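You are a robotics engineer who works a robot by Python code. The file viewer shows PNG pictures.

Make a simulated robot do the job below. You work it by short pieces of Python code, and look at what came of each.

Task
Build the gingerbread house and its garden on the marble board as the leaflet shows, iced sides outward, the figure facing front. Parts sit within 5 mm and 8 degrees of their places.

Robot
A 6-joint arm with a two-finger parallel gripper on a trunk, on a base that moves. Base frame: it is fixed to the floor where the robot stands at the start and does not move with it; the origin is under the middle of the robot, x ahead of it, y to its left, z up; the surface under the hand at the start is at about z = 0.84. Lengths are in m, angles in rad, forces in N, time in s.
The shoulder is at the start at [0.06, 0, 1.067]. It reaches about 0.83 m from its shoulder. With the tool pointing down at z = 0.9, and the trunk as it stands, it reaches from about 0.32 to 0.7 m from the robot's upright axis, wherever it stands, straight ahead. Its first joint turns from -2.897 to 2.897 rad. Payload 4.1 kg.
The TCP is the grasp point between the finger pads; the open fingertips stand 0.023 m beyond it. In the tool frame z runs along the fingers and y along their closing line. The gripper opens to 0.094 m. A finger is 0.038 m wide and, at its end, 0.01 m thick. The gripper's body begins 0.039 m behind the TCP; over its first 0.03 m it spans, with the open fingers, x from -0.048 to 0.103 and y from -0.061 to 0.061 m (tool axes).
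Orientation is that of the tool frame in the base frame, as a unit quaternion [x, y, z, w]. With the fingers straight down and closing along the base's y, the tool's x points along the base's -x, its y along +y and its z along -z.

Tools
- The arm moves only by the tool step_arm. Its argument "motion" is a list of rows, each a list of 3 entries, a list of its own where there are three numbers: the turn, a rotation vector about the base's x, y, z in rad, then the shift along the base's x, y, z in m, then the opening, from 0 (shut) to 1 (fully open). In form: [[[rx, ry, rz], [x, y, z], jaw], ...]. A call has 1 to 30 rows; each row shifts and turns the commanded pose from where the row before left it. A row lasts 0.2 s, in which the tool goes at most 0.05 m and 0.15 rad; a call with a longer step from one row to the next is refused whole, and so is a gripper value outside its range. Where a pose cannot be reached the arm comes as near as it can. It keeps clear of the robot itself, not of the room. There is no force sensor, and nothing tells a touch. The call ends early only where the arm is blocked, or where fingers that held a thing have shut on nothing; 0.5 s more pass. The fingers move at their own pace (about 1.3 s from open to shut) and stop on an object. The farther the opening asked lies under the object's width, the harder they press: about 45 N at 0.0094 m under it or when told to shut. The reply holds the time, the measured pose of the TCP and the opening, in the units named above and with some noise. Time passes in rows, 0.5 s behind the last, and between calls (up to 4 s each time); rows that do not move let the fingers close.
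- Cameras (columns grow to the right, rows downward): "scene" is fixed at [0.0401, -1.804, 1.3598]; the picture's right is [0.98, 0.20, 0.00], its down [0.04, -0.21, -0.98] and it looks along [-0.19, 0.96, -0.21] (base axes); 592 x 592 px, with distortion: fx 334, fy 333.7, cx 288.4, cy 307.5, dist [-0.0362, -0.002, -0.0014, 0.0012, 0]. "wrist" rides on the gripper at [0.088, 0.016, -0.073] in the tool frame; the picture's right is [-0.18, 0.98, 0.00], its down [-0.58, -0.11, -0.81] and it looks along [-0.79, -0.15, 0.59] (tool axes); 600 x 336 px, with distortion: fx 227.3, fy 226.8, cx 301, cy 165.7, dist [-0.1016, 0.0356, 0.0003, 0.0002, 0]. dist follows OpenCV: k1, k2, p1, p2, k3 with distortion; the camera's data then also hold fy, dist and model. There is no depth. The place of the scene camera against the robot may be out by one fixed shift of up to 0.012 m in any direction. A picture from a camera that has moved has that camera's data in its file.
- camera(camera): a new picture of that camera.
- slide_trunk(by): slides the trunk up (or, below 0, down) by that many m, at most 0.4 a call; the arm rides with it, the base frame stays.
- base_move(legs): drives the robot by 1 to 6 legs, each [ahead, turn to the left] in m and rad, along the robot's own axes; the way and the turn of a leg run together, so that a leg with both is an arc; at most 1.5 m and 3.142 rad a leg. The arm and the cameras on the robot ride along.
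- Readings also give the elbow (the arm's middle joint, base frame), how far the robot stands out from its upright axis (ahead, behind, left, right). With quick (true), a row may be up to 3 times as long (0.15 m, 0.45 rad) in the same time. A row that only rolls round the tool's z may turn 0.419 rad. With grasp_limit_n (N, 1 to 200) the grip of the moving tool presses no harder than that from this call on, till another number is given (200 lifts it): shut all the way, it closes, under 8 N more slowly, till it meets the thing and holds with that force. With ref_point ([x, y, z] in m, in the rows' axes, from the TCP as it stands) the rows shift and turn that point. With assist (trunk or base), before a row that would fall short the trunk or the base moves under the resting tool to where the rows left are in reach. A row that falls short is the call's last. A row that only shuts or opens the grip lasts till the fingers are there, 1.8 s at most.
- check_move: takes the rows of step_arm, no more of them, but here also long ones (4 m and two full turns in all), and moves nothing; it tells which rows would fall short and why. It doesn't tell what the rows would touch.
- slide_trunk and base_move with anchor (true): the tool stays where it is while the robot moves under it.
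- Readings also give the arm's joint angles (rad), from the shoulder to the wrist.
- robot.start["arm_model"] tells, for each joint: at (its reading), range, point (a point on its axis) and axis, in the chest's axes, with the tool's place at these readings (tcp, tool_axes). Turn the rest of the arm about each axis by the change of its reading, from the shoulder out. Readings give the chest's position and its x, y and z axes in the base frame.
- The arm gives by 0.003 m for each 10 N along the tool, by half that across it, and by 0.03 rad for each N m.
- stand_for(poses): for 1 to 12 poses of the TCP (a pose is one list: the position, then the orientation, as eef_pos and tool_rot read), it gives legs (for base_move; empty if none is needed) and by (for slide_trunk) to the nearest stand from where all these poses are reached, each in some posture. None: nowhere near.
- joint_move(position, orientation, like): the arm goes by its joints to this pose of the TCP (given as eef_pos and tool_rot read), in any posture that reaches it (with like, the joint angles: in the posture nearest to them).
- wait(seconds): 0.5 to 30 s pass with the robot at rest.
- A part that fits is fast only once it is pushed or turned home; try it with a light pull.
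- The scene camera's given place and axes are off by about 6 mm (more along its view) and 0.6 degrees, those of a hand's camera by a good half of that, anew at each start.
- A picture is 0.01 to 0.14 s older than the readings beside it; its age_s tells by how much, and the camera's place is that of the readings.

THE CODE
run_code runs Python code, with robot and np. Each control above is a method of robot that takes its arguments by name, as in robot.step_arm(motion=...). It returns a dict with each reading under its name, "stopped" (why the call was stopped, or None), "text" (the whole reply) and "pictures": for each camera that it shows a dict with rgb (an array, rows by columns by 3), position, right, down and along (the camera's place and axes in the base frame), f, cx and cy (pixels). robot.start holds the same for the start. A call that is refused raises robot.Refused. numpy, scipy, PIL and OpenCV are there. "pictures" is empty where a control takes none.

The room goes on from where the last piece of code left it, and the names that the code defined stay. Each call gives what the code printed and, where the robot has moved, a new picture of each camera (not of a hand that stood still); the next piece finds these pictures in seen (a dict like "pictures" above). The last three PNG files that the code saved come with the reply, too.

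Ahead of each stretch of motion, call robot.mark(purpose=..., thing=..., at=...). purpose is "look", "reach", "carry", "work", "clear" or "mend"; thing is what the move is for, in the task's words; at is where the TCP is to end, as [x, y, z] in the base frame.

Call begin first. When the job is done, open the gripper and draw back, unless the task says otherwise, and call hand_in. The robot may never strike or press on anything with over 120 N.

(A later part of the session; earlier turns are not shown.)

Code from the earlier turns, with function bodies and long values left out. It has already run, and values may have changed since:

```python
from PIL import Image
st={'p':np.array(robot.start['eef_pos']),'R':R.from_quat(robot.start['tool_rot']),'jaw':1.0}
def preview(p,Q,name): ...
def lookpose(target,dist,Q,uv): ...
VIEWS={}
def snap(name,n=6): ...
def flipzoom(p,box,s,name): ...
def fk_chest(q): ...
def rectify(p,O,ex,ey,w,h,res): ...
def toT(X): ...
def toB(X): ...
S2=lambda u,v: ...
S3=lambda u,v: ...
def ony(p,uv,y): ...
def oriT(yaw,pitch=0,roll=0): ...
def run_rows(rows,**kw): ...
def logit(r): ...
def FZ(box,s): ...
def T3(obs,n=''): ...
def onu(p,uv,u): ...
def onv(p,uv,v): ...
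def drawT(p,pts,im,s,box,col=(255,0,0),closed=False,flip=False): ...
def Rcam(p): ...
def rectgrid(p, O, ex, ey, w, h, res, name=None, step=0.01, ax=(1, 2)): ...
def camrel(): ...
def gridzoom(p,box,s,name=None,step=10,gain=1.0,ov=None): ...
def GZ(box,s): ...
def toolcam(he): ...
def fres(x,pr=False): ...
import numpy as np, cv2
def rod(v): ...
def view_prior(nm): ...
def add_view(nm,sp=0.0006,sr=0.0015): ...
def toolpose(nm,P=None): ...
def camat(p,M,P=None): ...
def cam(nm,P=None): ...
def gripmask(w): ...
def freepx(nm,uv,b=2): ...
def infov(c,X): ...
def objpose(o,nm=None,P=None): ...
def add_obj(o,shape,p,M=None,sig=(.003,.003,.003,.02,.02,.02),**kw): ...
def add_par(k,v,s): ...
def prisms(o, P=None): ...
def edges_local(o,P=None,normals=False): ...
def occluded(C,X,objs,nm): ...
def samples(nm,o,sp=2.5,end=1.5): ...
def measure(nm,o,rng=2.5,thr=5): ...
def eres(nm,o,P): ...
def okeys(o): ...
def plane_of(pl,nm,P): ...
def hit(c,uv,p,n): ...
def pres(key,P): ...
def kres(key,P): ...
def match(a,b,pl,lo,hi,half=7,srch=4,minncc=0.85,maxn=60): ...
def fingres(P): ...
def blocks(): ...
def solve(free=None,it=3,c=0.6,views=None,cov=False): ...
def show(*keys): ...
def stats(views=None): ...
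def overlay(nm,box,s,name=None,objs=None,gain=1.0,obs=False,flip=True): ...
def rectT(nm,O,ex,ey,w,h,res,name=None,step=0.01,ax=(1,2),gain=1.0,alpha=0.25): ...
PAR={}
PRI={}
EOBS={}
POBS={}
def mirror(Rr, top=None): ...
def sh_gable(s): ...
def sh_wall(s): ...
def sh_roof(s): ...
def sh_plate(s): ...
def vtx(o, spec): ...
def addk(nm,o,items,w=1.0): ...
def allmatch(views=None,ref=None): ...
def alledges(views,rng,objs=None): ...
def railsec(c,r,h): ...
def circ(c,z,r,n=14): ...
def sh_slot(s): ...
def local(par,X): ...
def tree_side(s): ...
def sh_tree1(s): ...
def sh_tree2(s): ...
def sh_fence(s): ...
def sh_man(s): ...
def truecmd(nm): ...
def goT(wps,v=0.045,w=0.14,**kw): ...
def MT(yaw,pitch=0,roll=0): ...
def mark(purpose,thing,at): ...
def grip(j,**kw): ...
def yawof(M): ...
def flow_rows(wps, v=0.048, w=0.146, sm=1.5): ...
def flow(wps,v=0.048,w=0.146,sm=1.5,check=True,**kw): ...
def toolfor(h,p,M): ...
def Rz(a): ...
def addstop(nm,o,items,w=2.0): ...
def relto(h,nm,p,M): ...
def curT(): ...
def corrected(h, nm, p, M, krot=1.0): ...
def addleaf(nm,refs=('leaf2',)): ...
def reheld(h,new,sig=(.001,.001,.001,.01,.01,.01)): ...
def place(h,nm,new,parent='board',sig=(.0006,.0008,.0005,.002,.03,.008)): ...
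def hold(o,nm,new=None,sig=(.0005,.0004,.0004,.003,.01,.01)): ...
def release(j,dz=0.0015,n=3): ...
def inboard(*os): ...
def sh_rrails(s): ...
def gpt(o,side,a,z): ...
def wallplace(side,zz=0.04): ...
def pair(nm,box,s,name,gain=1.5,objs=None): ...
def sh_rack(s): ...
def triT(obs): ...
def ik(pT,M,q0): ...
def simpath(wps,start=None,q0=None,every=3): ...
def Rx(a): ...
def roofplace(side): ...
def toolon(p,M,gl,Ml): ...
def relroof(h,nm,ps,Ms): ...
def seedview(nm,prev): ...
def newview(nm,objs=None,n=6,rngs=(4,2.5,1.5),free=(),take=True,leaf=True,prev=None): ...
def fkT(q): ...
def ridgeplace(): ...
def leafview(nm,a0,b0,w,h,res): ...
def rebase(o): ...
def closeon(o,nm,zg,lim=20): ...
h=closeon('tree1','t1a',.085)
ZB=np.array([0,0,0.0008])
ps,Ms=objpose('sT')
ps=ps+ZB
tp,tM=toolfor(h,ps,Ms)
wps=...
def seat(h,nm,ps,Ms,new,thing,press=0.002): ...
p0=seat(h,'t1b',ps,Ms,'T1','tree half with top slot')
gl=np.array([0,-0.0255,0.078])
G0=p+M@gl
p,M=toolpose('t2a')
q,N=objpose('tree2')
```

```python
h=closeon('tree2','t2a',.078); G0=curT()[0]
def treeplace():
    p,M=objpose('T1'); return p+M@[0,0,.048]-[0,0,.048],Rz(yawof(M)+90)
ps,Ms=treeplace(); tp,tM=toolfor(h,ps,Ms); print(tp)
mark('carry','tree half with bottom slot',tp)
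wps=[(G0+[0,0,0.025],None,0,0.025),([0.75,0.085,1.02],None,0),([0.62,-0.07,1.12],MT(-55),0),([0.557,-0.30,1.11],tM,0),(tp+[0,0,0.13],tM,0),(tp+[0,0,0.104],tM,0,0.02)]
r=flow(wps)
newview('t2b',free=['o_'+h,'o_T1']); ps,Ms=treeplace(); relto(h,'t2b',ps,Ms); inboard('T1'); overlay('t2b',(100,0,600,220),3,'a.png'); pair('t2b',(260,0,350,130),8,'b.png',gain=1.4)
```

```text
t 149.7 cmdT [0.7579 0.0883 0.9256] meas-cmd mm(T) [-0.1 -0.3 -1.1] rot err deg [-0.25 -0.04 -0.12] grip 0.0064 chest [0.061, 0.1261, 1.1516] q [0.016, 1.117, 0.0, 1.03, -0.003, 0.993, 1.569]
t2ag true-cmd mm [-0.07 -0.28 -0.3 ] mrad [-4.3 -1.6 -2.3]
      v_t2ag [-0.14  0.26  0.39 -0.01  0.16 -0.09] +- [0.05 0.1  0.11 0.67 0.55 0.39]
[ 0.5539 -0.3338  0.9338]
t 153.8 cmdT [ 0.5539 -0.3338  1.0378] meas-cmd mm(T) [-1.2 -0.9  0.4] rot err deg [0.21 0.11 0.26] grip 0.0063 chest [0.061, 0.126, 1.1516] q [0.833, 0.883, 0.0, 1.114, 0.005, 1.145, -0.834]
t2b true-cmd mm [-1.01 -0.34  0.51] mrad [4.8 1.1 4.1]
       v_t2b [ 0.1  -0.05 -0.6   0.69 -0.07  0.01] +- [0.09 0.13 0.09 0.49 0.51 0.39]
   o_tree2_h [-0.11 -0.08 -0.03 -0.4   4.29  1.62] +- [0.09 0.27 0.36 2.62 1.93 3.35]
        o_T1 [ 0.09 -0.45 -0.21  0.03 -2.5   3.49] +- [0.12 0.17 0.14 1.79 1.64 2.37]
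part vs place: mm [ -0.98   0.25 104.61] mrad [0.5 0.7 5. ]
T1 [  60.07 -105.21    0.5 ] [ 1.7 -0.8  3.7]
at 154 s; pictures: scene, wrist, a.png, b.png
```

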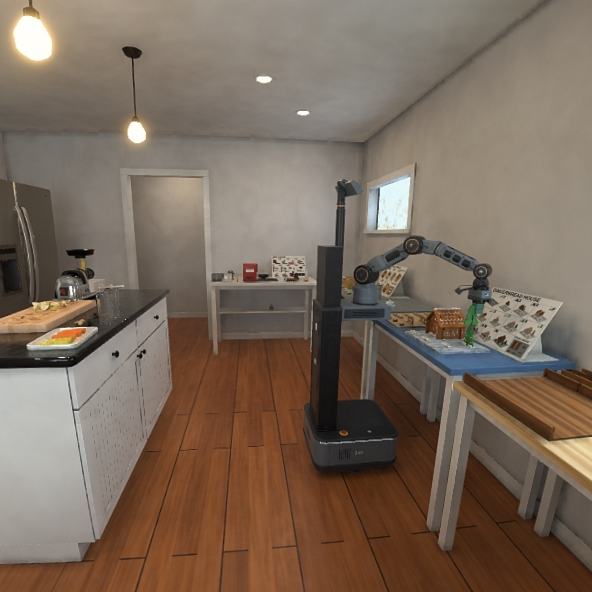

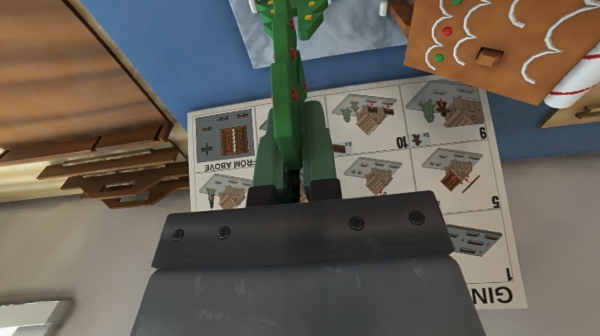

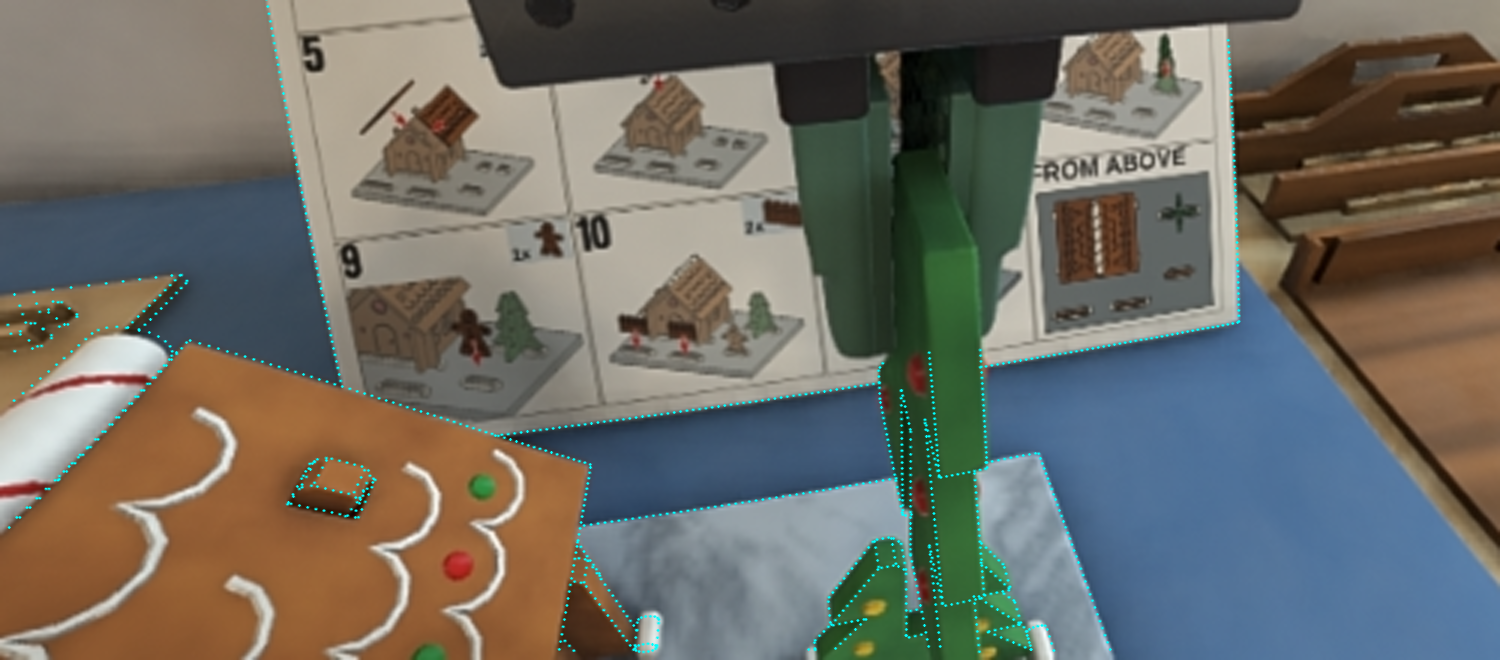

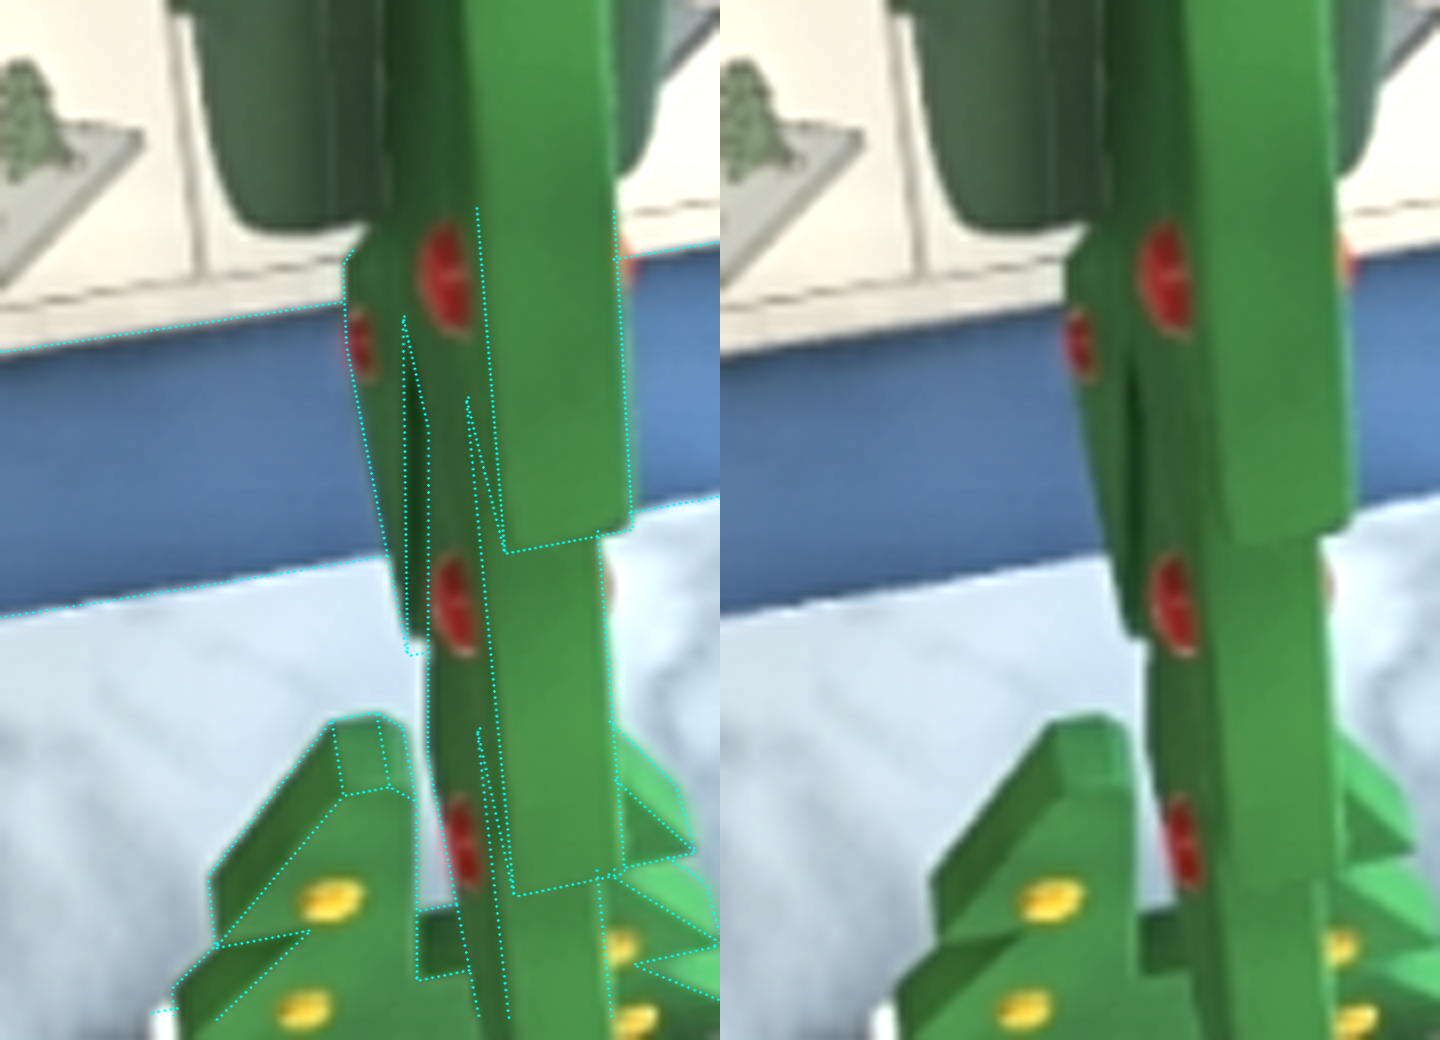

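```python
bias=np.array([-0.0002,0,0])
tp,tM=corrected(h,'t2b',ps+bias,Ms,krot=0.6)
r=flow([(tp+[0,0,0.094],tM,0,0.008),(tp+[0,0,0.054],tM,0,0.013)],sm=1)
newview('t2c',free=['o_T1'],prev='t2b'); ps,Ms=treeplace(); d,_=relto(h,'t2c',ps,Ms); assert abs(d[0])<.0015 and abs(d[1])<.0015
tp,tM2=corrected(h,'t2c',ps+bias,Ms,krot=0.7)
r=flow([(tp+[0,0,0.049],tM2,0,0.005),(tp+[0,0,0.038],tM2,0,0.005)],sm=1)
newview('t2d',free=['o_T1'],prev='t2c'); d,_=relto(h,'t2d',ps,Ms); pair('t2d',(260,0,350,130),8,'b.png',gain=1.4); assert d[2]<0.0392
r=flow([(tp+[0,0,-0.002],None,0,0.007)],sm=1)
h=reheld(h,'tree2_h2')
newview('t2e',free=['o_'+h],prev='t2d'); d,_=relto(h,'t2e',ps,Ms); overlay('t2e',(100,0,600,220),3,'a.png');
```

```text
t 155.5 cmdT [ 0.5546 -0.3341  0.9872] meas-cmd mm(T) [-0.9 -0.1  0.7] rot err deg [-0.    0.04 -0.25] grip 0.0063 chest [0.0611, 0.126, 1.1516] q [0.831, 0.96, 0.0, 1.133, 0.005, 1.049, -0.824]
t2c true-cmd mm [-0.1  -0.22  0.29] mrad [ 2.9  0.1 -1.5]
       v_t2c [ 0.69 -0.41 -0.76  0.66  0.23  2.4 ] +- [0.08 0.09 0.09 0.52 0.58 0.33]
        o_T1 [ 0.1  -0.57 -0.01  0.15 -2.78  2.44] +- [0.1  0.12 0.11 1.48 1.46 2.05]
part vs place: mm [ 0.76  0.35 53.56] mrad [ 0.  -0.5 -2.9]
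t 156.8 cmdT [ 0.5537 -0.3344  0.9716] meas-cmd mm(T) [ 0.6 -0.3  0.3] rot err deg [-0.05  0.   -0.39] grip 0.0063 chest [0.0611, 0.126, 1.1516] q [0.833, 0.984, 0.0, 1.134, 0.005, 1.021, -0.824]
t2d true-cmd mm [ 0.4  -0.3   0.39] mrad [ 2.2  0.2 -3.6]
       v_t2d [-0.08 -0.22  0.15  1.71  0.35  3.52] +- [0.07 0.07 0.08 0.47 0.54 0.33]
        o_T1 [ 0.1  -0.63  0.11  0.35 -3.05  1.37] +- [0.09 0.09 0.1  1.25 1.31 1.83]
part vs place: mm [ 0.29  0.   38.1 ] mrad [ 0.1  0.1 -2.6]
t 158.4 cmdT [ 0.5537 -0.3344  0.9316] meas-cmd mm(T) [ 0.4 -1.3  1.8] rot err deg [-0.05  0.   -0.39] grip 0.0063 chest [0.0609, 0.1261, 1.1516] q [0.833, 1.058, 0.0, 1.122, 0.005, 0.962, -0.824]
t2e true-cmd mm [ 0.35 -0.55  1.6 ] mrad [ 2.7  0.6 -2.8]
       v_t2e [ 0.35 -0.09 -0.14  1.29 -0.15  3.7 ] +- [0.06 0.04 0.05 0.45 0.48 0.32]
  o_tree2_h2 [ 0.02  0.49  0.89 -0.03 -2.17 -2.08] +- [0.22 0.51 0.77 7.87 2.67 6.56]
part vs place: mm [-0.29 -0.2   0.22] mrad [ 2.8  0.5 -3.9]
at 158 s; pictures: scene, wrist, b.png, a.png
```

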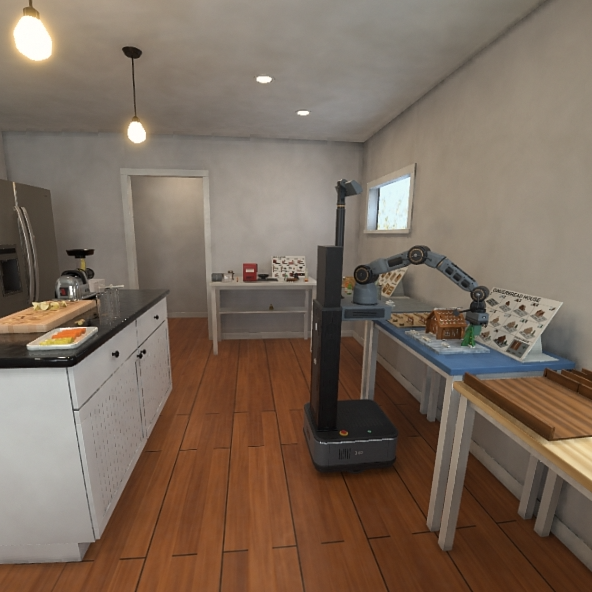

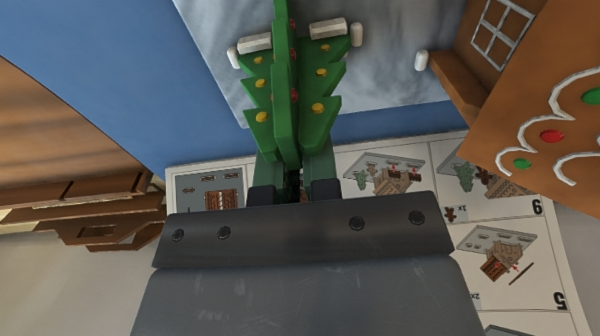

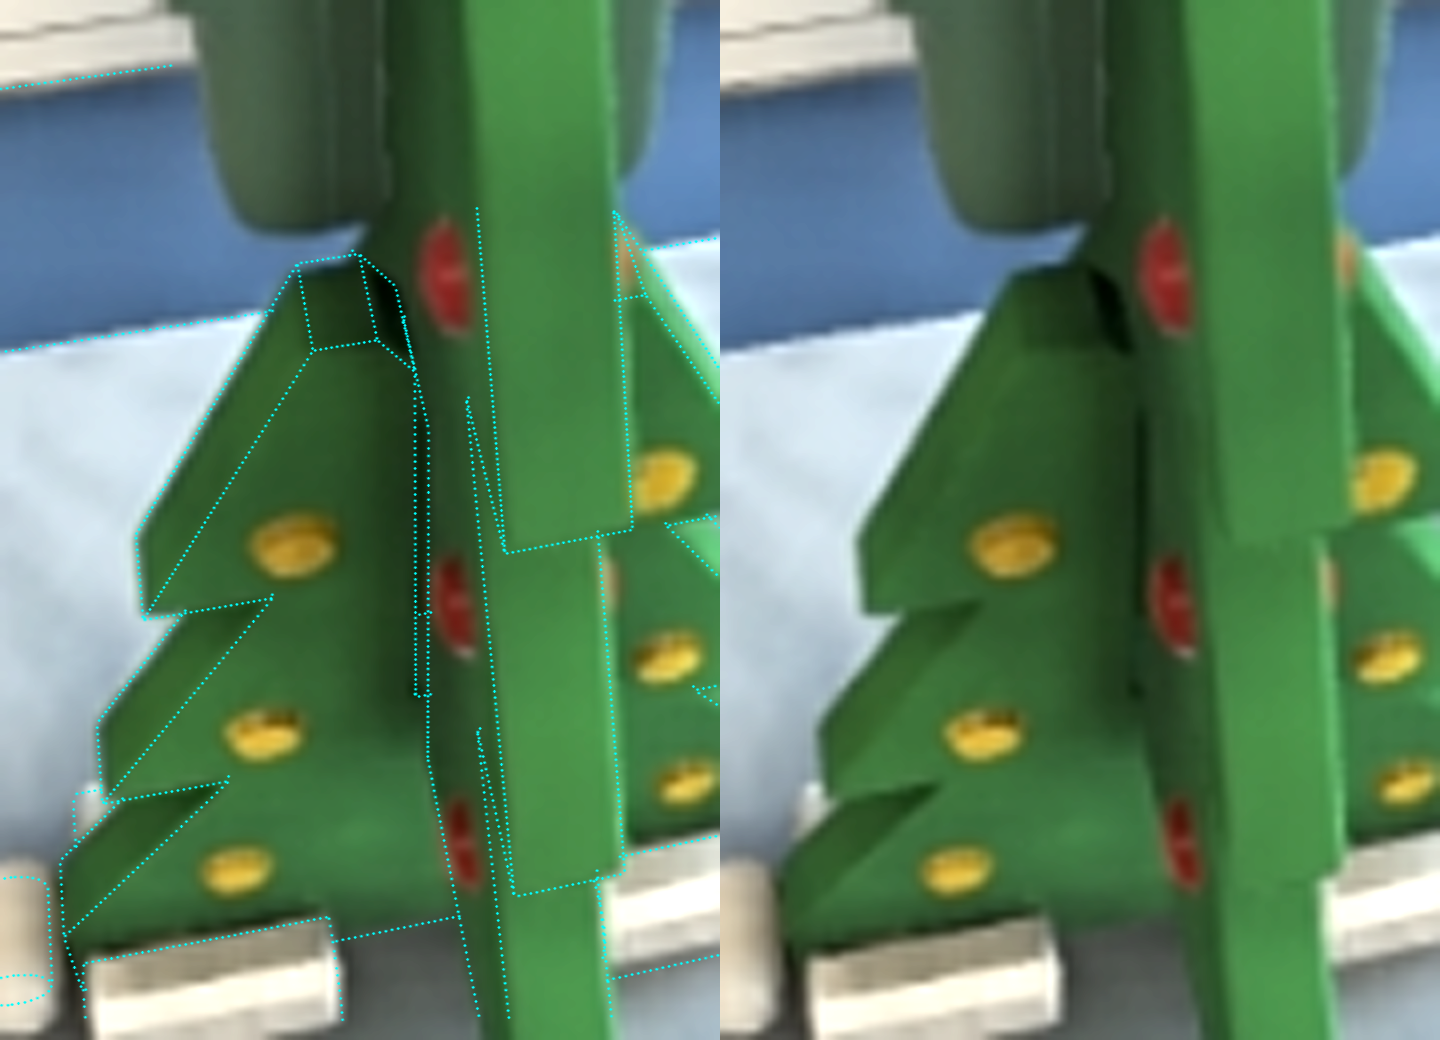

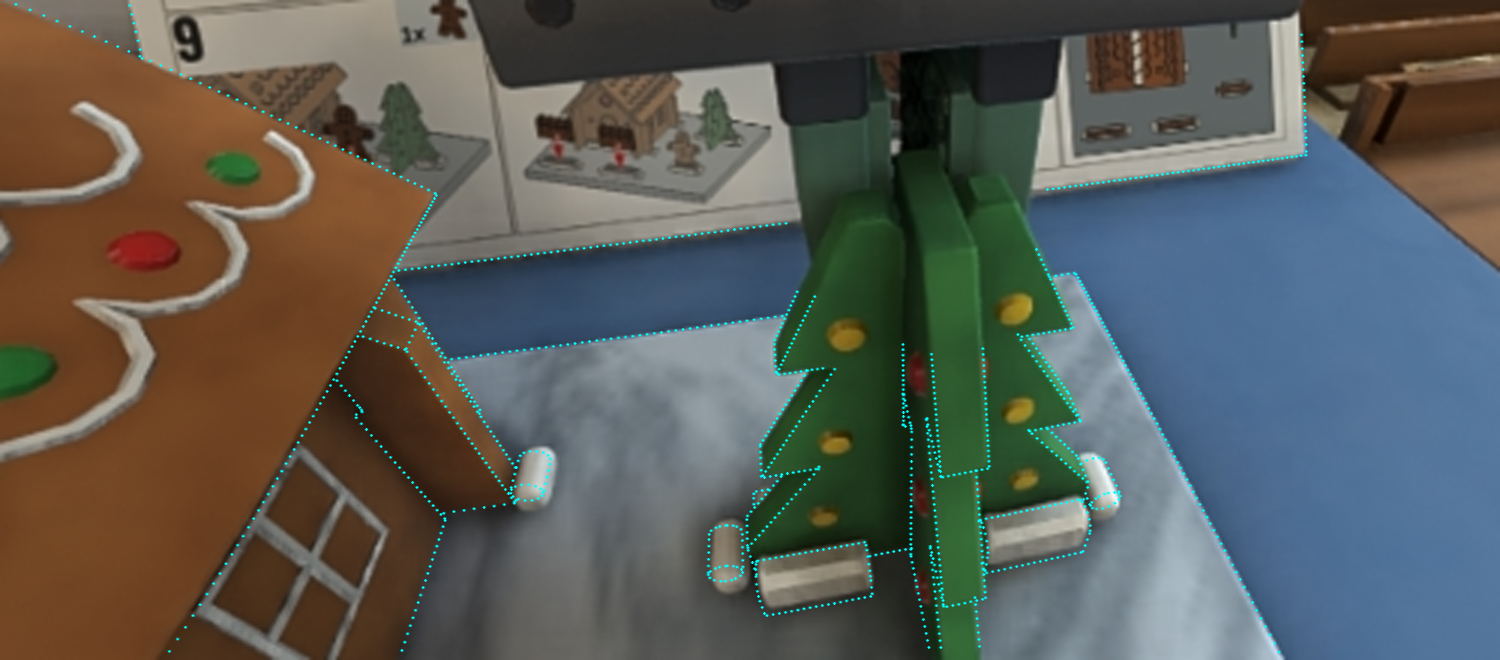

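```python
place(h,'t2e','T2',sig=(.0006,.0008,.001,.004,.02,.02)); p0=toolpose('t2e')[0]
mark('clear','tree half with bottom slot',p0+[0.003,0,.12])
run_rows([[[0,0,0],[0,0,0.001],0.3],[[0,0,0],[0,0,0],0.3],[[0,0,0],[0,0,0],0.3]])
newview('t2f',free=['o_T2','o_T1'],prev='t2d'); inboard('T1','T2')
p,M=objpose('man'); G0=p+M@[0,0,0.068]
mark('reach','figure',G0)
r=flow([(p0+[0.003,0,0.012],None,0.3,0.012),(p0+[0.004,0,0.065],None,0.3,0.035),(p0+[0.006,0.03,0.125],MT(10),0.3),([0.585,-0.09,1.06],MT(55),0.3),(G0+[0,-0.004,0.09],MT(90+yawof(M)),0.3),(G0+[0,0,0.05],None,0.3),(G0,None,0.3,0.022)])
newview('m1',leaf=False,free=['o_man'])
overlay('m1',(0,0,600,260),2.5,'a.png'); overlay('t2f',(100,0,600,220),3,'b.png')
p,M=toolpose('m1'); q,N=objpose('man'); print((q+N@[0,0,.068]-p)@M, M.T@N)
```

```text
t 159.1 cmdT [ 0.5537 -0.3344  0.9326] meas-cmd mm(T) [-1.5 -0.4 -0. ] rot err deg [-0.05  0.    0.19] grip 0.0286 chest [0.061, 0.126, 1.1515] q [0.833, 1.059, 0.0, 1.122, 0.003, 0.96, -0.833]
t2f true-cmd mm [ 0.2  -0.41 -0.66] mrad [2.2 2.1 5.2]
       v_t2f [ 0.62 -0.24 -0.2   1.99  0.57  2.74] +- [0.08 0.05 0.06 0.46 0.54 0.36]
        o_T2 [-0.08  0.37  0.17 -0.35  3.21 10.1 ] +- [0.17 0.44 0.33 3.56 1.88 4.15]
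        o_T1 [ 0.13 -0.71  0.05 -0.08 -3.38  1.46] +- [0.08 0.06 0.07 0.95 1.16 1.54]
T1 [  60.11 -105.47    0.76] [ 1.6 -1.6  1.6]
T2 [  59.37 -105.7     1.1 ] [-0.4  0.2  8.9]
t 163.3 cmdT [0.6101 0.1154 0.9156] meas-cmd mm(T) [-0.6  0.7  0.9] rot err deg [0.03 0.16 0.05] grip 0.0286 chest [0.0611, 0.1262, 1.1516] q [-0.037, 0.747, 0.0, 1.824, 0.003, 0.572, -1.525]
m1 true-cmd mm [-0.13  0.38 -0.4 ] mrad [1.6 2.6 1.1]
        v_m1 [-0.18 -0.17 -0.81  0.33 -0.61  0.5 ] +- [0.05 0.05 0.06 0.67 0.34 0.34]
       o_man [-0.12 -0.74  0.    0.    0.32 -2.24] +- [0.08 0.05 0.   0.   1.28 1.83]
[ 0.0005 -0.0001 -0.0004] [[-0.0037 -1.     -0.0016]
 [-1.      0.0037  0.0023]
 [-0.0023  0.0016 -1.    ]]
at 163 s; pictures: scene, wrist, a.png, b.png
```

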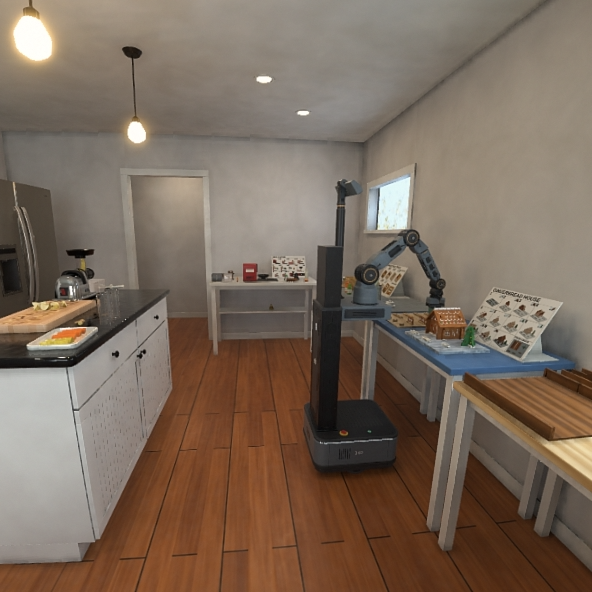

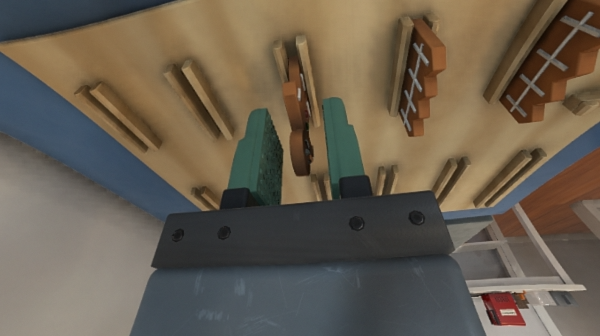

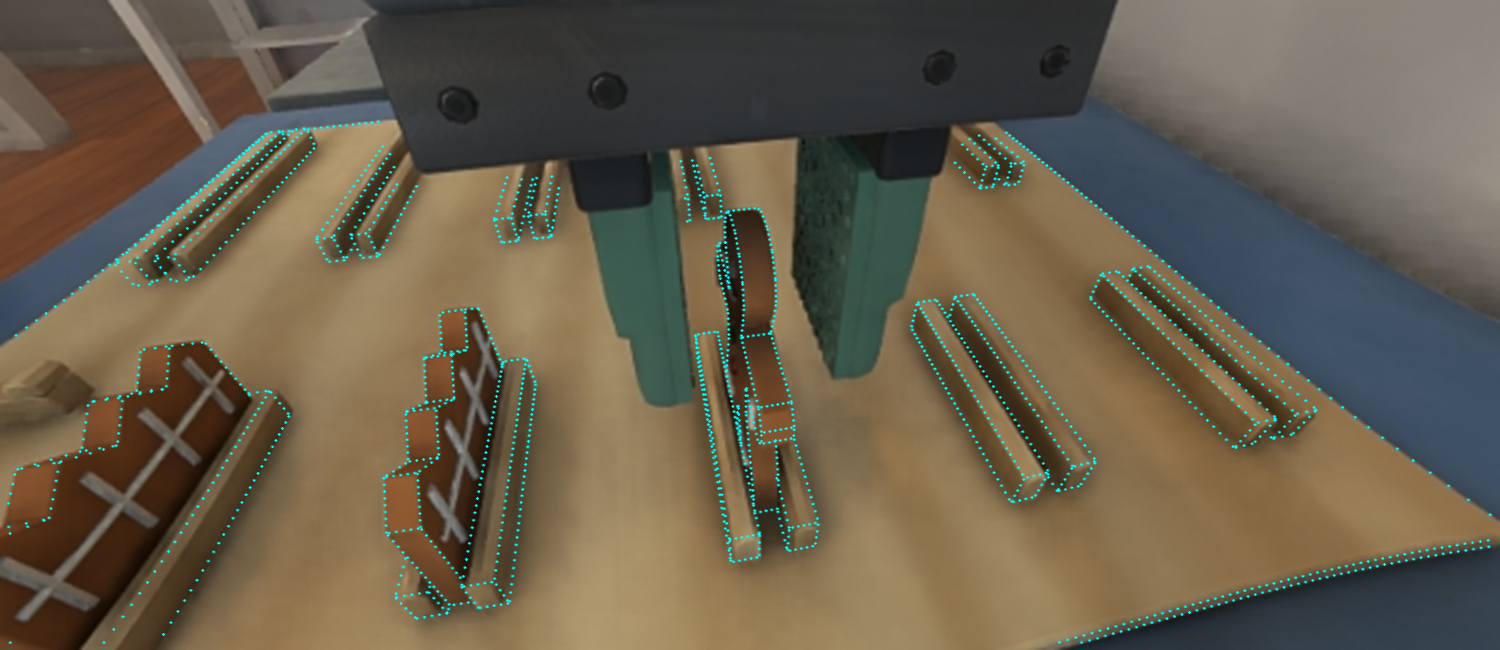

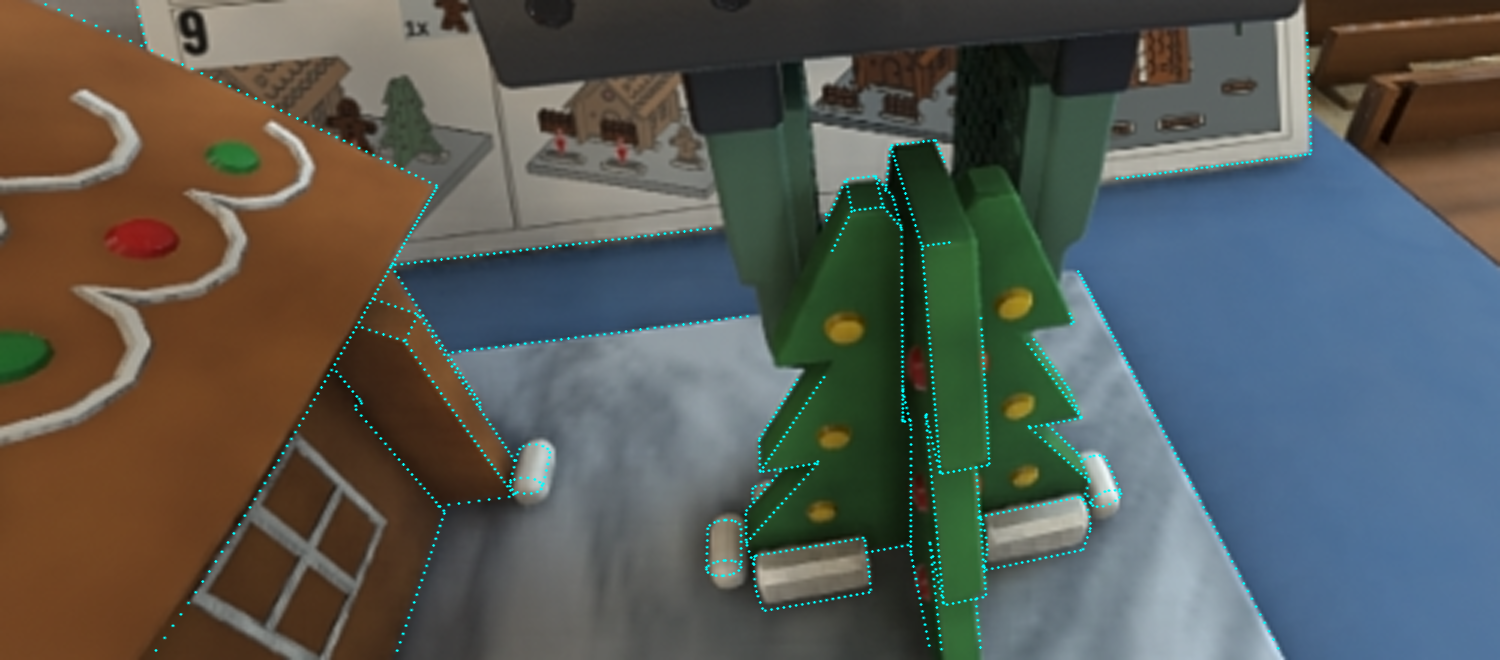

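```python
h=closeon('man','m1',.068); G0=curT()[0]
ps,Ms=objpose('sM'); ps=ps+ZB; tp,tM=toolfor(h,ps,Ms); print(tp)
mark('carry','figure',tp)
wps=[(G0+[0,0,0.025],None,0,0.025),([0.607,0.108,1.0],None,0),([0.53,-0.06,1.105],tM,0),([0.435,-0.27,1.10],tM,0),(tp+[0,0,0.08],tM,0),(tp+[0,0,0.024],tM,0,0.022)]
r=flow(wps)
newview('m2',free=['o_'+h]); relto(h,'m2',ps,Ms); overlay('m2',(0,0,600,260),2.5,'a.png'); pair('m2',(260,0,350,130),8,'b.png',gain=1.2)
```

```text
t 165.1 cmdT [0.6101 0.1154 0.9156] meas-cmd mm(T) [ 0.  -0.1  0.7] rot err deg [0.03 0.16 0.05] grip 0.0065 chest [0.061, 0.1261, 1.1516] q [-0.037, 0.744, 0.0, 1.826, 0.003, 0.574, -1.525]
m1g true-cmd mm [-0.08 -0.1   0.6 ] mrad [1.4 2.1 1.3]
       v_m1g [ 0.79 -0.68  0.14 -0.36 -1.13  1.06] +- [0.07 0.06 0.07 0.68 0.37 0.37]
[ 0.4133 -0.3274  0.9248]
t 169.2 cmdT [ 0.4133 -0.3274  0.9488] meas-cmd mm(T) [-0.3 -1.7  0.2] rot err deg [0.16 0.04 0.26] grip 0.0065 chest [0.0611, 0.1259, 1.1516] q [1.031, 0.771, 0.0, 1.628, 0.0, 0.745, -2.599]
m2 true-cmd mm [0.11 0.04 0.62] mrad [1.4 5.  2.9]
        v_m2 [ 1.02  0.86 -0.13 -1.27  3.57 -1.09] +- [0.08 0.07 0.09 0.57 0.47 0.34]
     o_man_h [ 0.04 -0.39 -0.27  2.05 -0.83  0.89] +- [0.15 0.28 0.36 2.83 4.45 7.62]
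part vs place: mm [-0.2  -0.25 24.35] mrad [3.4 4.2 3.8]
at 169 s; pictures: scene, wrist, a.png, b.png
```

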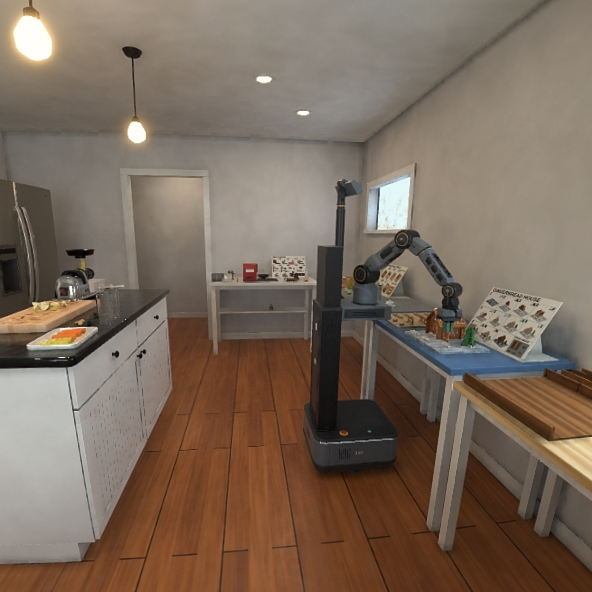

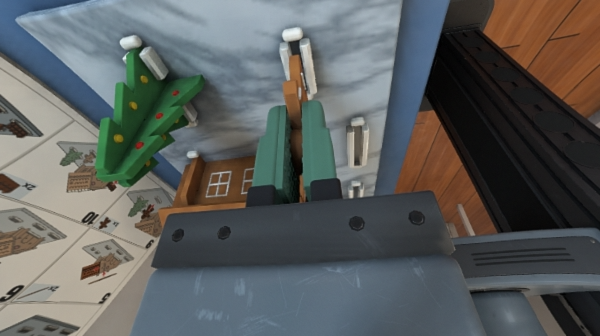

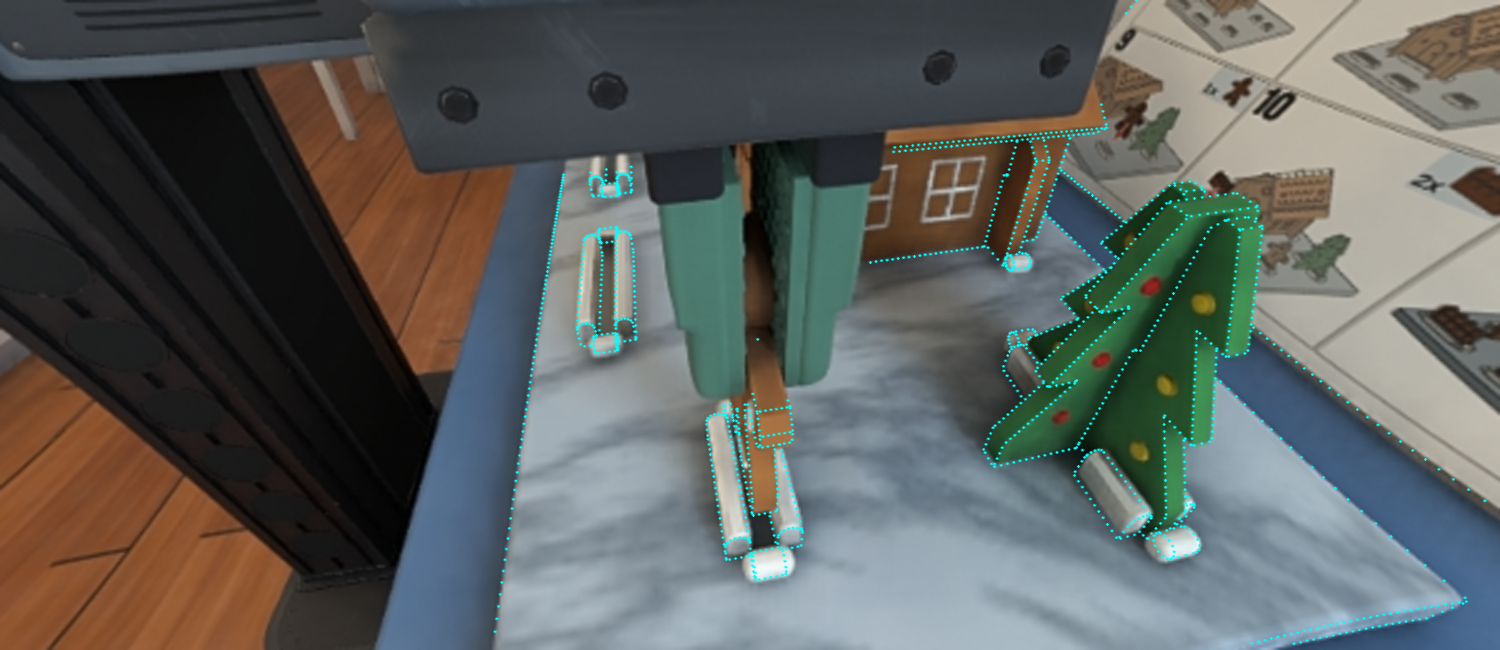

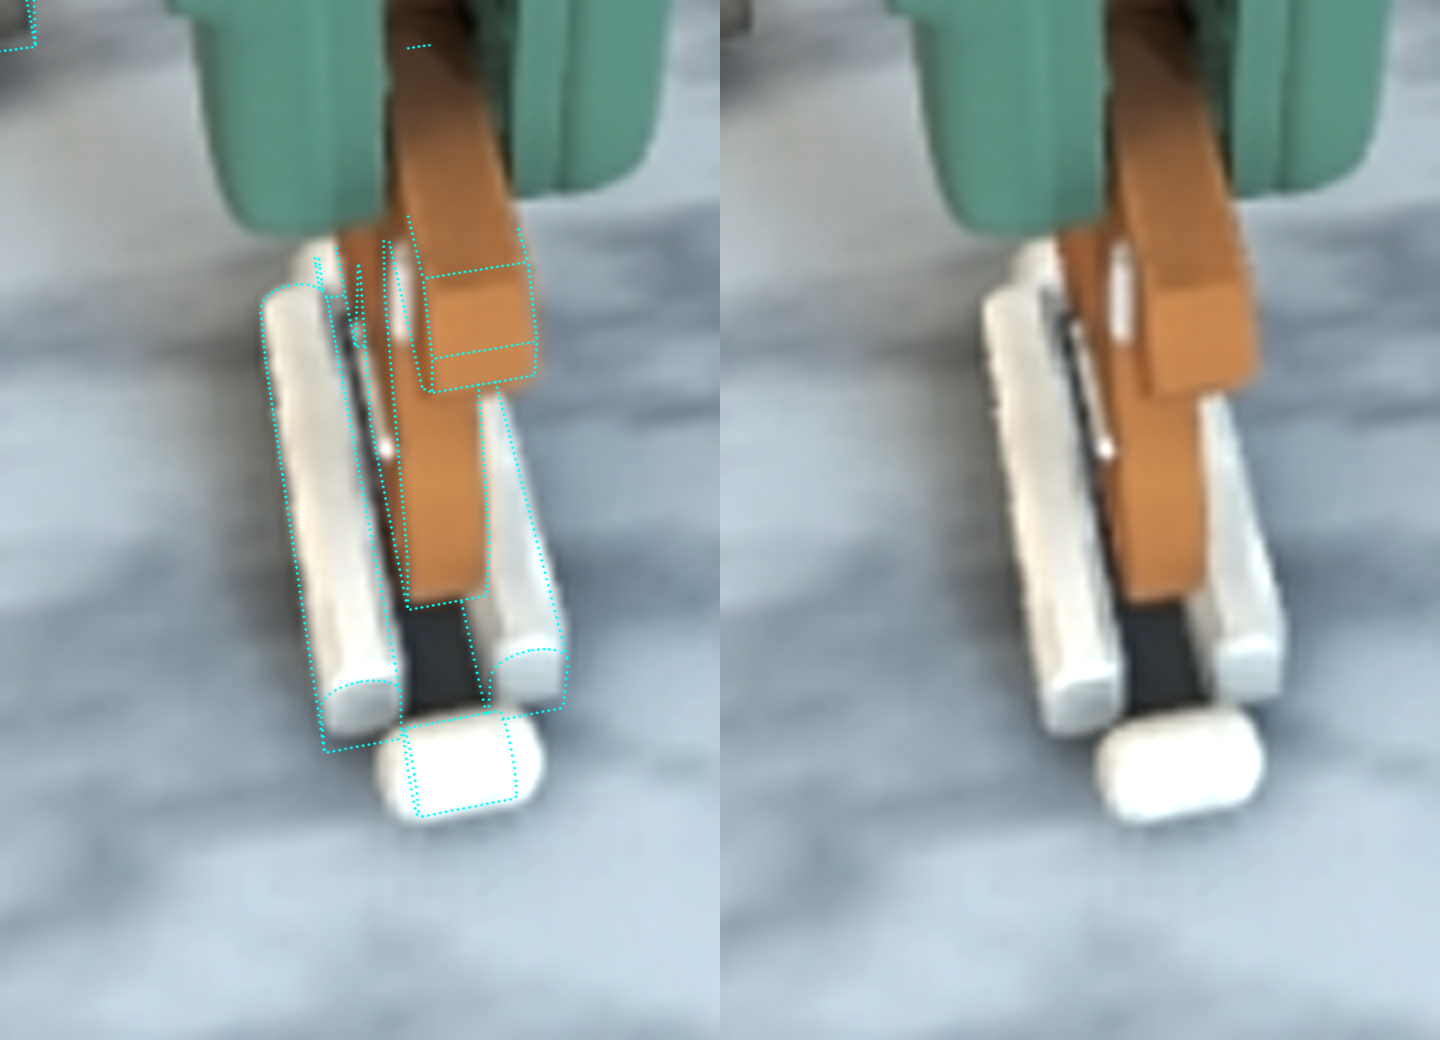

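```python
p0=seat(h,'m2',ps,Ms,'MAN','figure')
overlay('m2r',(0,0,600,260),2.5,'b.png')
p,M=objpose('fenA'); G0=p+M@[0,0,0.042]
mark('reach','fence',G0)
r=flow([(p0+[0,0,0.04],None,0.3,0.03),(p0+[0,0.02,0.125],None,0.3),([0.44,-0.08,1.055],None,0.3),(G0+[0,-0.01,0.11],MT(90+yawof(M)),0.3),(G0+[0,0,0.05],None,0.3),(G0,None,0.3,0.022)])
newview('f1',leaf=False,free=['o_fenA'])
overlay('f1',(0,0,600,260),2.5,'a.png')
p,M=toolpose('f1'); q,N=objpose('fenA'); print((q+N@[0,0,.042]-p)@M, M.T@N)
Image.fromarray(np.hstack([overlay('rA7',(465,205,535,275),10,objs=['sR','sL']),overlay('m2',(325,105,395,175),10,objs=['sR','sL'])])).save('c.png')
```

```text
t 170.8 cmdT [ 0.4132 -0.3269  0.9225] meas-cmd mm(T) [-0.1 -0.9  7.3] rot err deg [ 0.24  0.1  -0.07] grip 0.0068 chest [0.0602, 0.1267, 1.1522] q [1.033, 0.819, 0.0, 1.613, 0.002, 0.714, -2.594]
m2s true-cmd mm [-1.1  -0.8   5.29] mrad [ 7.7  4.1 -2. ]
       v_m2s [-0.59  0.22 -2.62  2.91  1.44 -0.13] +- [0.12 0.08 0.13 1.03 0.9  0.64]
    o_man_h2 [ 0.02 -0.38 -0.29  2.9  -1.43 -2.54] +- [0.24 0.65 0.84 8.77 5.19 8.9 ]
part vs place: mm [-1.27 -0.75  2.38] mrad [ 9.7 -0.4 -6.3]
Traceback (most recent call last):
  File "code70", line 2, in <module>
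    p0=seat(h,'m2',ps,Ms,'MAN','figure')
  File "code64", line 8, in seat
    assert d[2]<0.0015
           ^^^^^^^^^^^
AssertionError
at 171 s; pictures: scene, wrist
```

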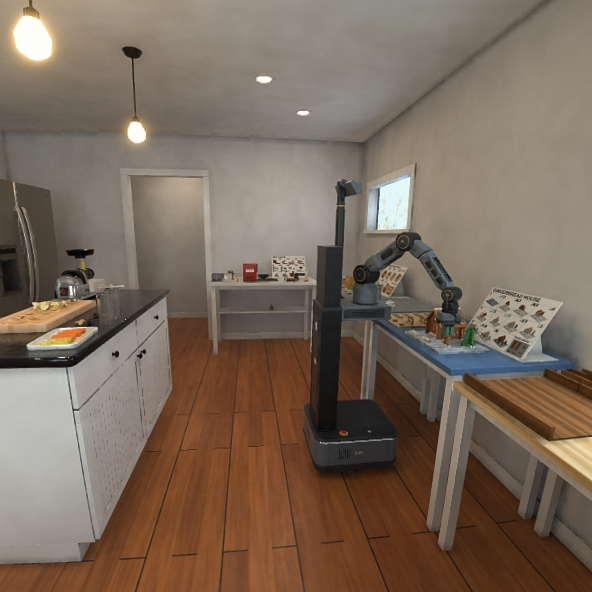

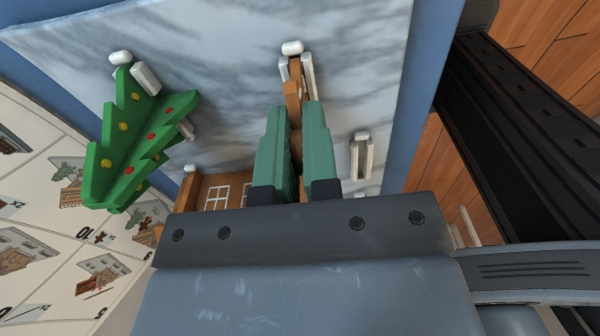

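```python
h='man_h2'
for k in [k for k in POBS if 'm2s' in k]: POBS.pop(k)
PAR['o_'+h][:]=0; PRI['o_'+h][1][3]=.03
newview('m2s',free=['o_'+h],take=False); d,_=relto(h,'m2s',ps,Ms); stats(['m2s'])
overlay('m2s',(0,0,600,260),2.5,'a.png'); pair('m2s',(265,30,335,120),10,'b.png',gain=1.2)
show('s_slotM','s_man')
bp,bM=objpose('sM')
ims=[rectT(n,[0.435,-0.285,bp[2]+.007],[0,-1,0],[-1,0,0],.085,.04,.00012,ax=(1,0)) for n in('w0','t1b','t1br','gB5','gB6','m2')]
Image.fromarray(np.vstack([np.hstack(ims[i:i+2]) for i in(0,2,4)])).save('c.png'); print(bp)
```

```text
m2s true-cmd mm [ 0.42 -1.29  8.64] mrad [ 4.4  5.6 -1.1]
       v_m2s [ 0.93 -0.27  0.73 -0.42  2.96  0.78] +- [0.07 0.06 0.08 0.53 0.46 0.35]
    o_man_h2 [-0.05  0.31  0.04 17.95 -1.27  0.51] +- [0.2  0.48 0.86 6.96 5.29 8.14]
part vs place: mm [ 0.09 -0.78  6.07] mrad [21.5  1.1 -2.4]
('e', 'm2s', 'board') 188 med|r| 0.16; ('e', 'm2s', 'leaf') 57 med|r| 0.38; ('e', 'm2s', 'GB') 37 med|r| 0.38; ('e', 'm2s', 'WR') 49 med|r| 0.49; ('e', 'm2s', 'RR') 4 med|r| 0.51; ('e', 'm2s', 'T1') 192 med|r| 0.22; ('e', 'm2s', 'T2') 174 med|r| 0.29; ('e', 'm2s', 'man_h2') 66 med|r| 0.49; ('p', 'leaf2', 'm2s', ('leaf', 0, 0.0)) 48 med|r| 0.07; 
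     s_slotM [ 7.5   3.5  12.5  21.   27.01  6.94  3.5 ] +- [0.5  0.4  1.5  2.   0.52 0.36 0.4 ]
       s_man [21.49 30.76 12.68 29.9  39.85 51.49 64.63 12.34] +- [0.28 0.74 0.18 0.28 0.22 0.18 0.23 0.14]
[ 0.4133 -0.3275  0.8554]
at 171 s; pictures: a.png, b.png, c.png
```

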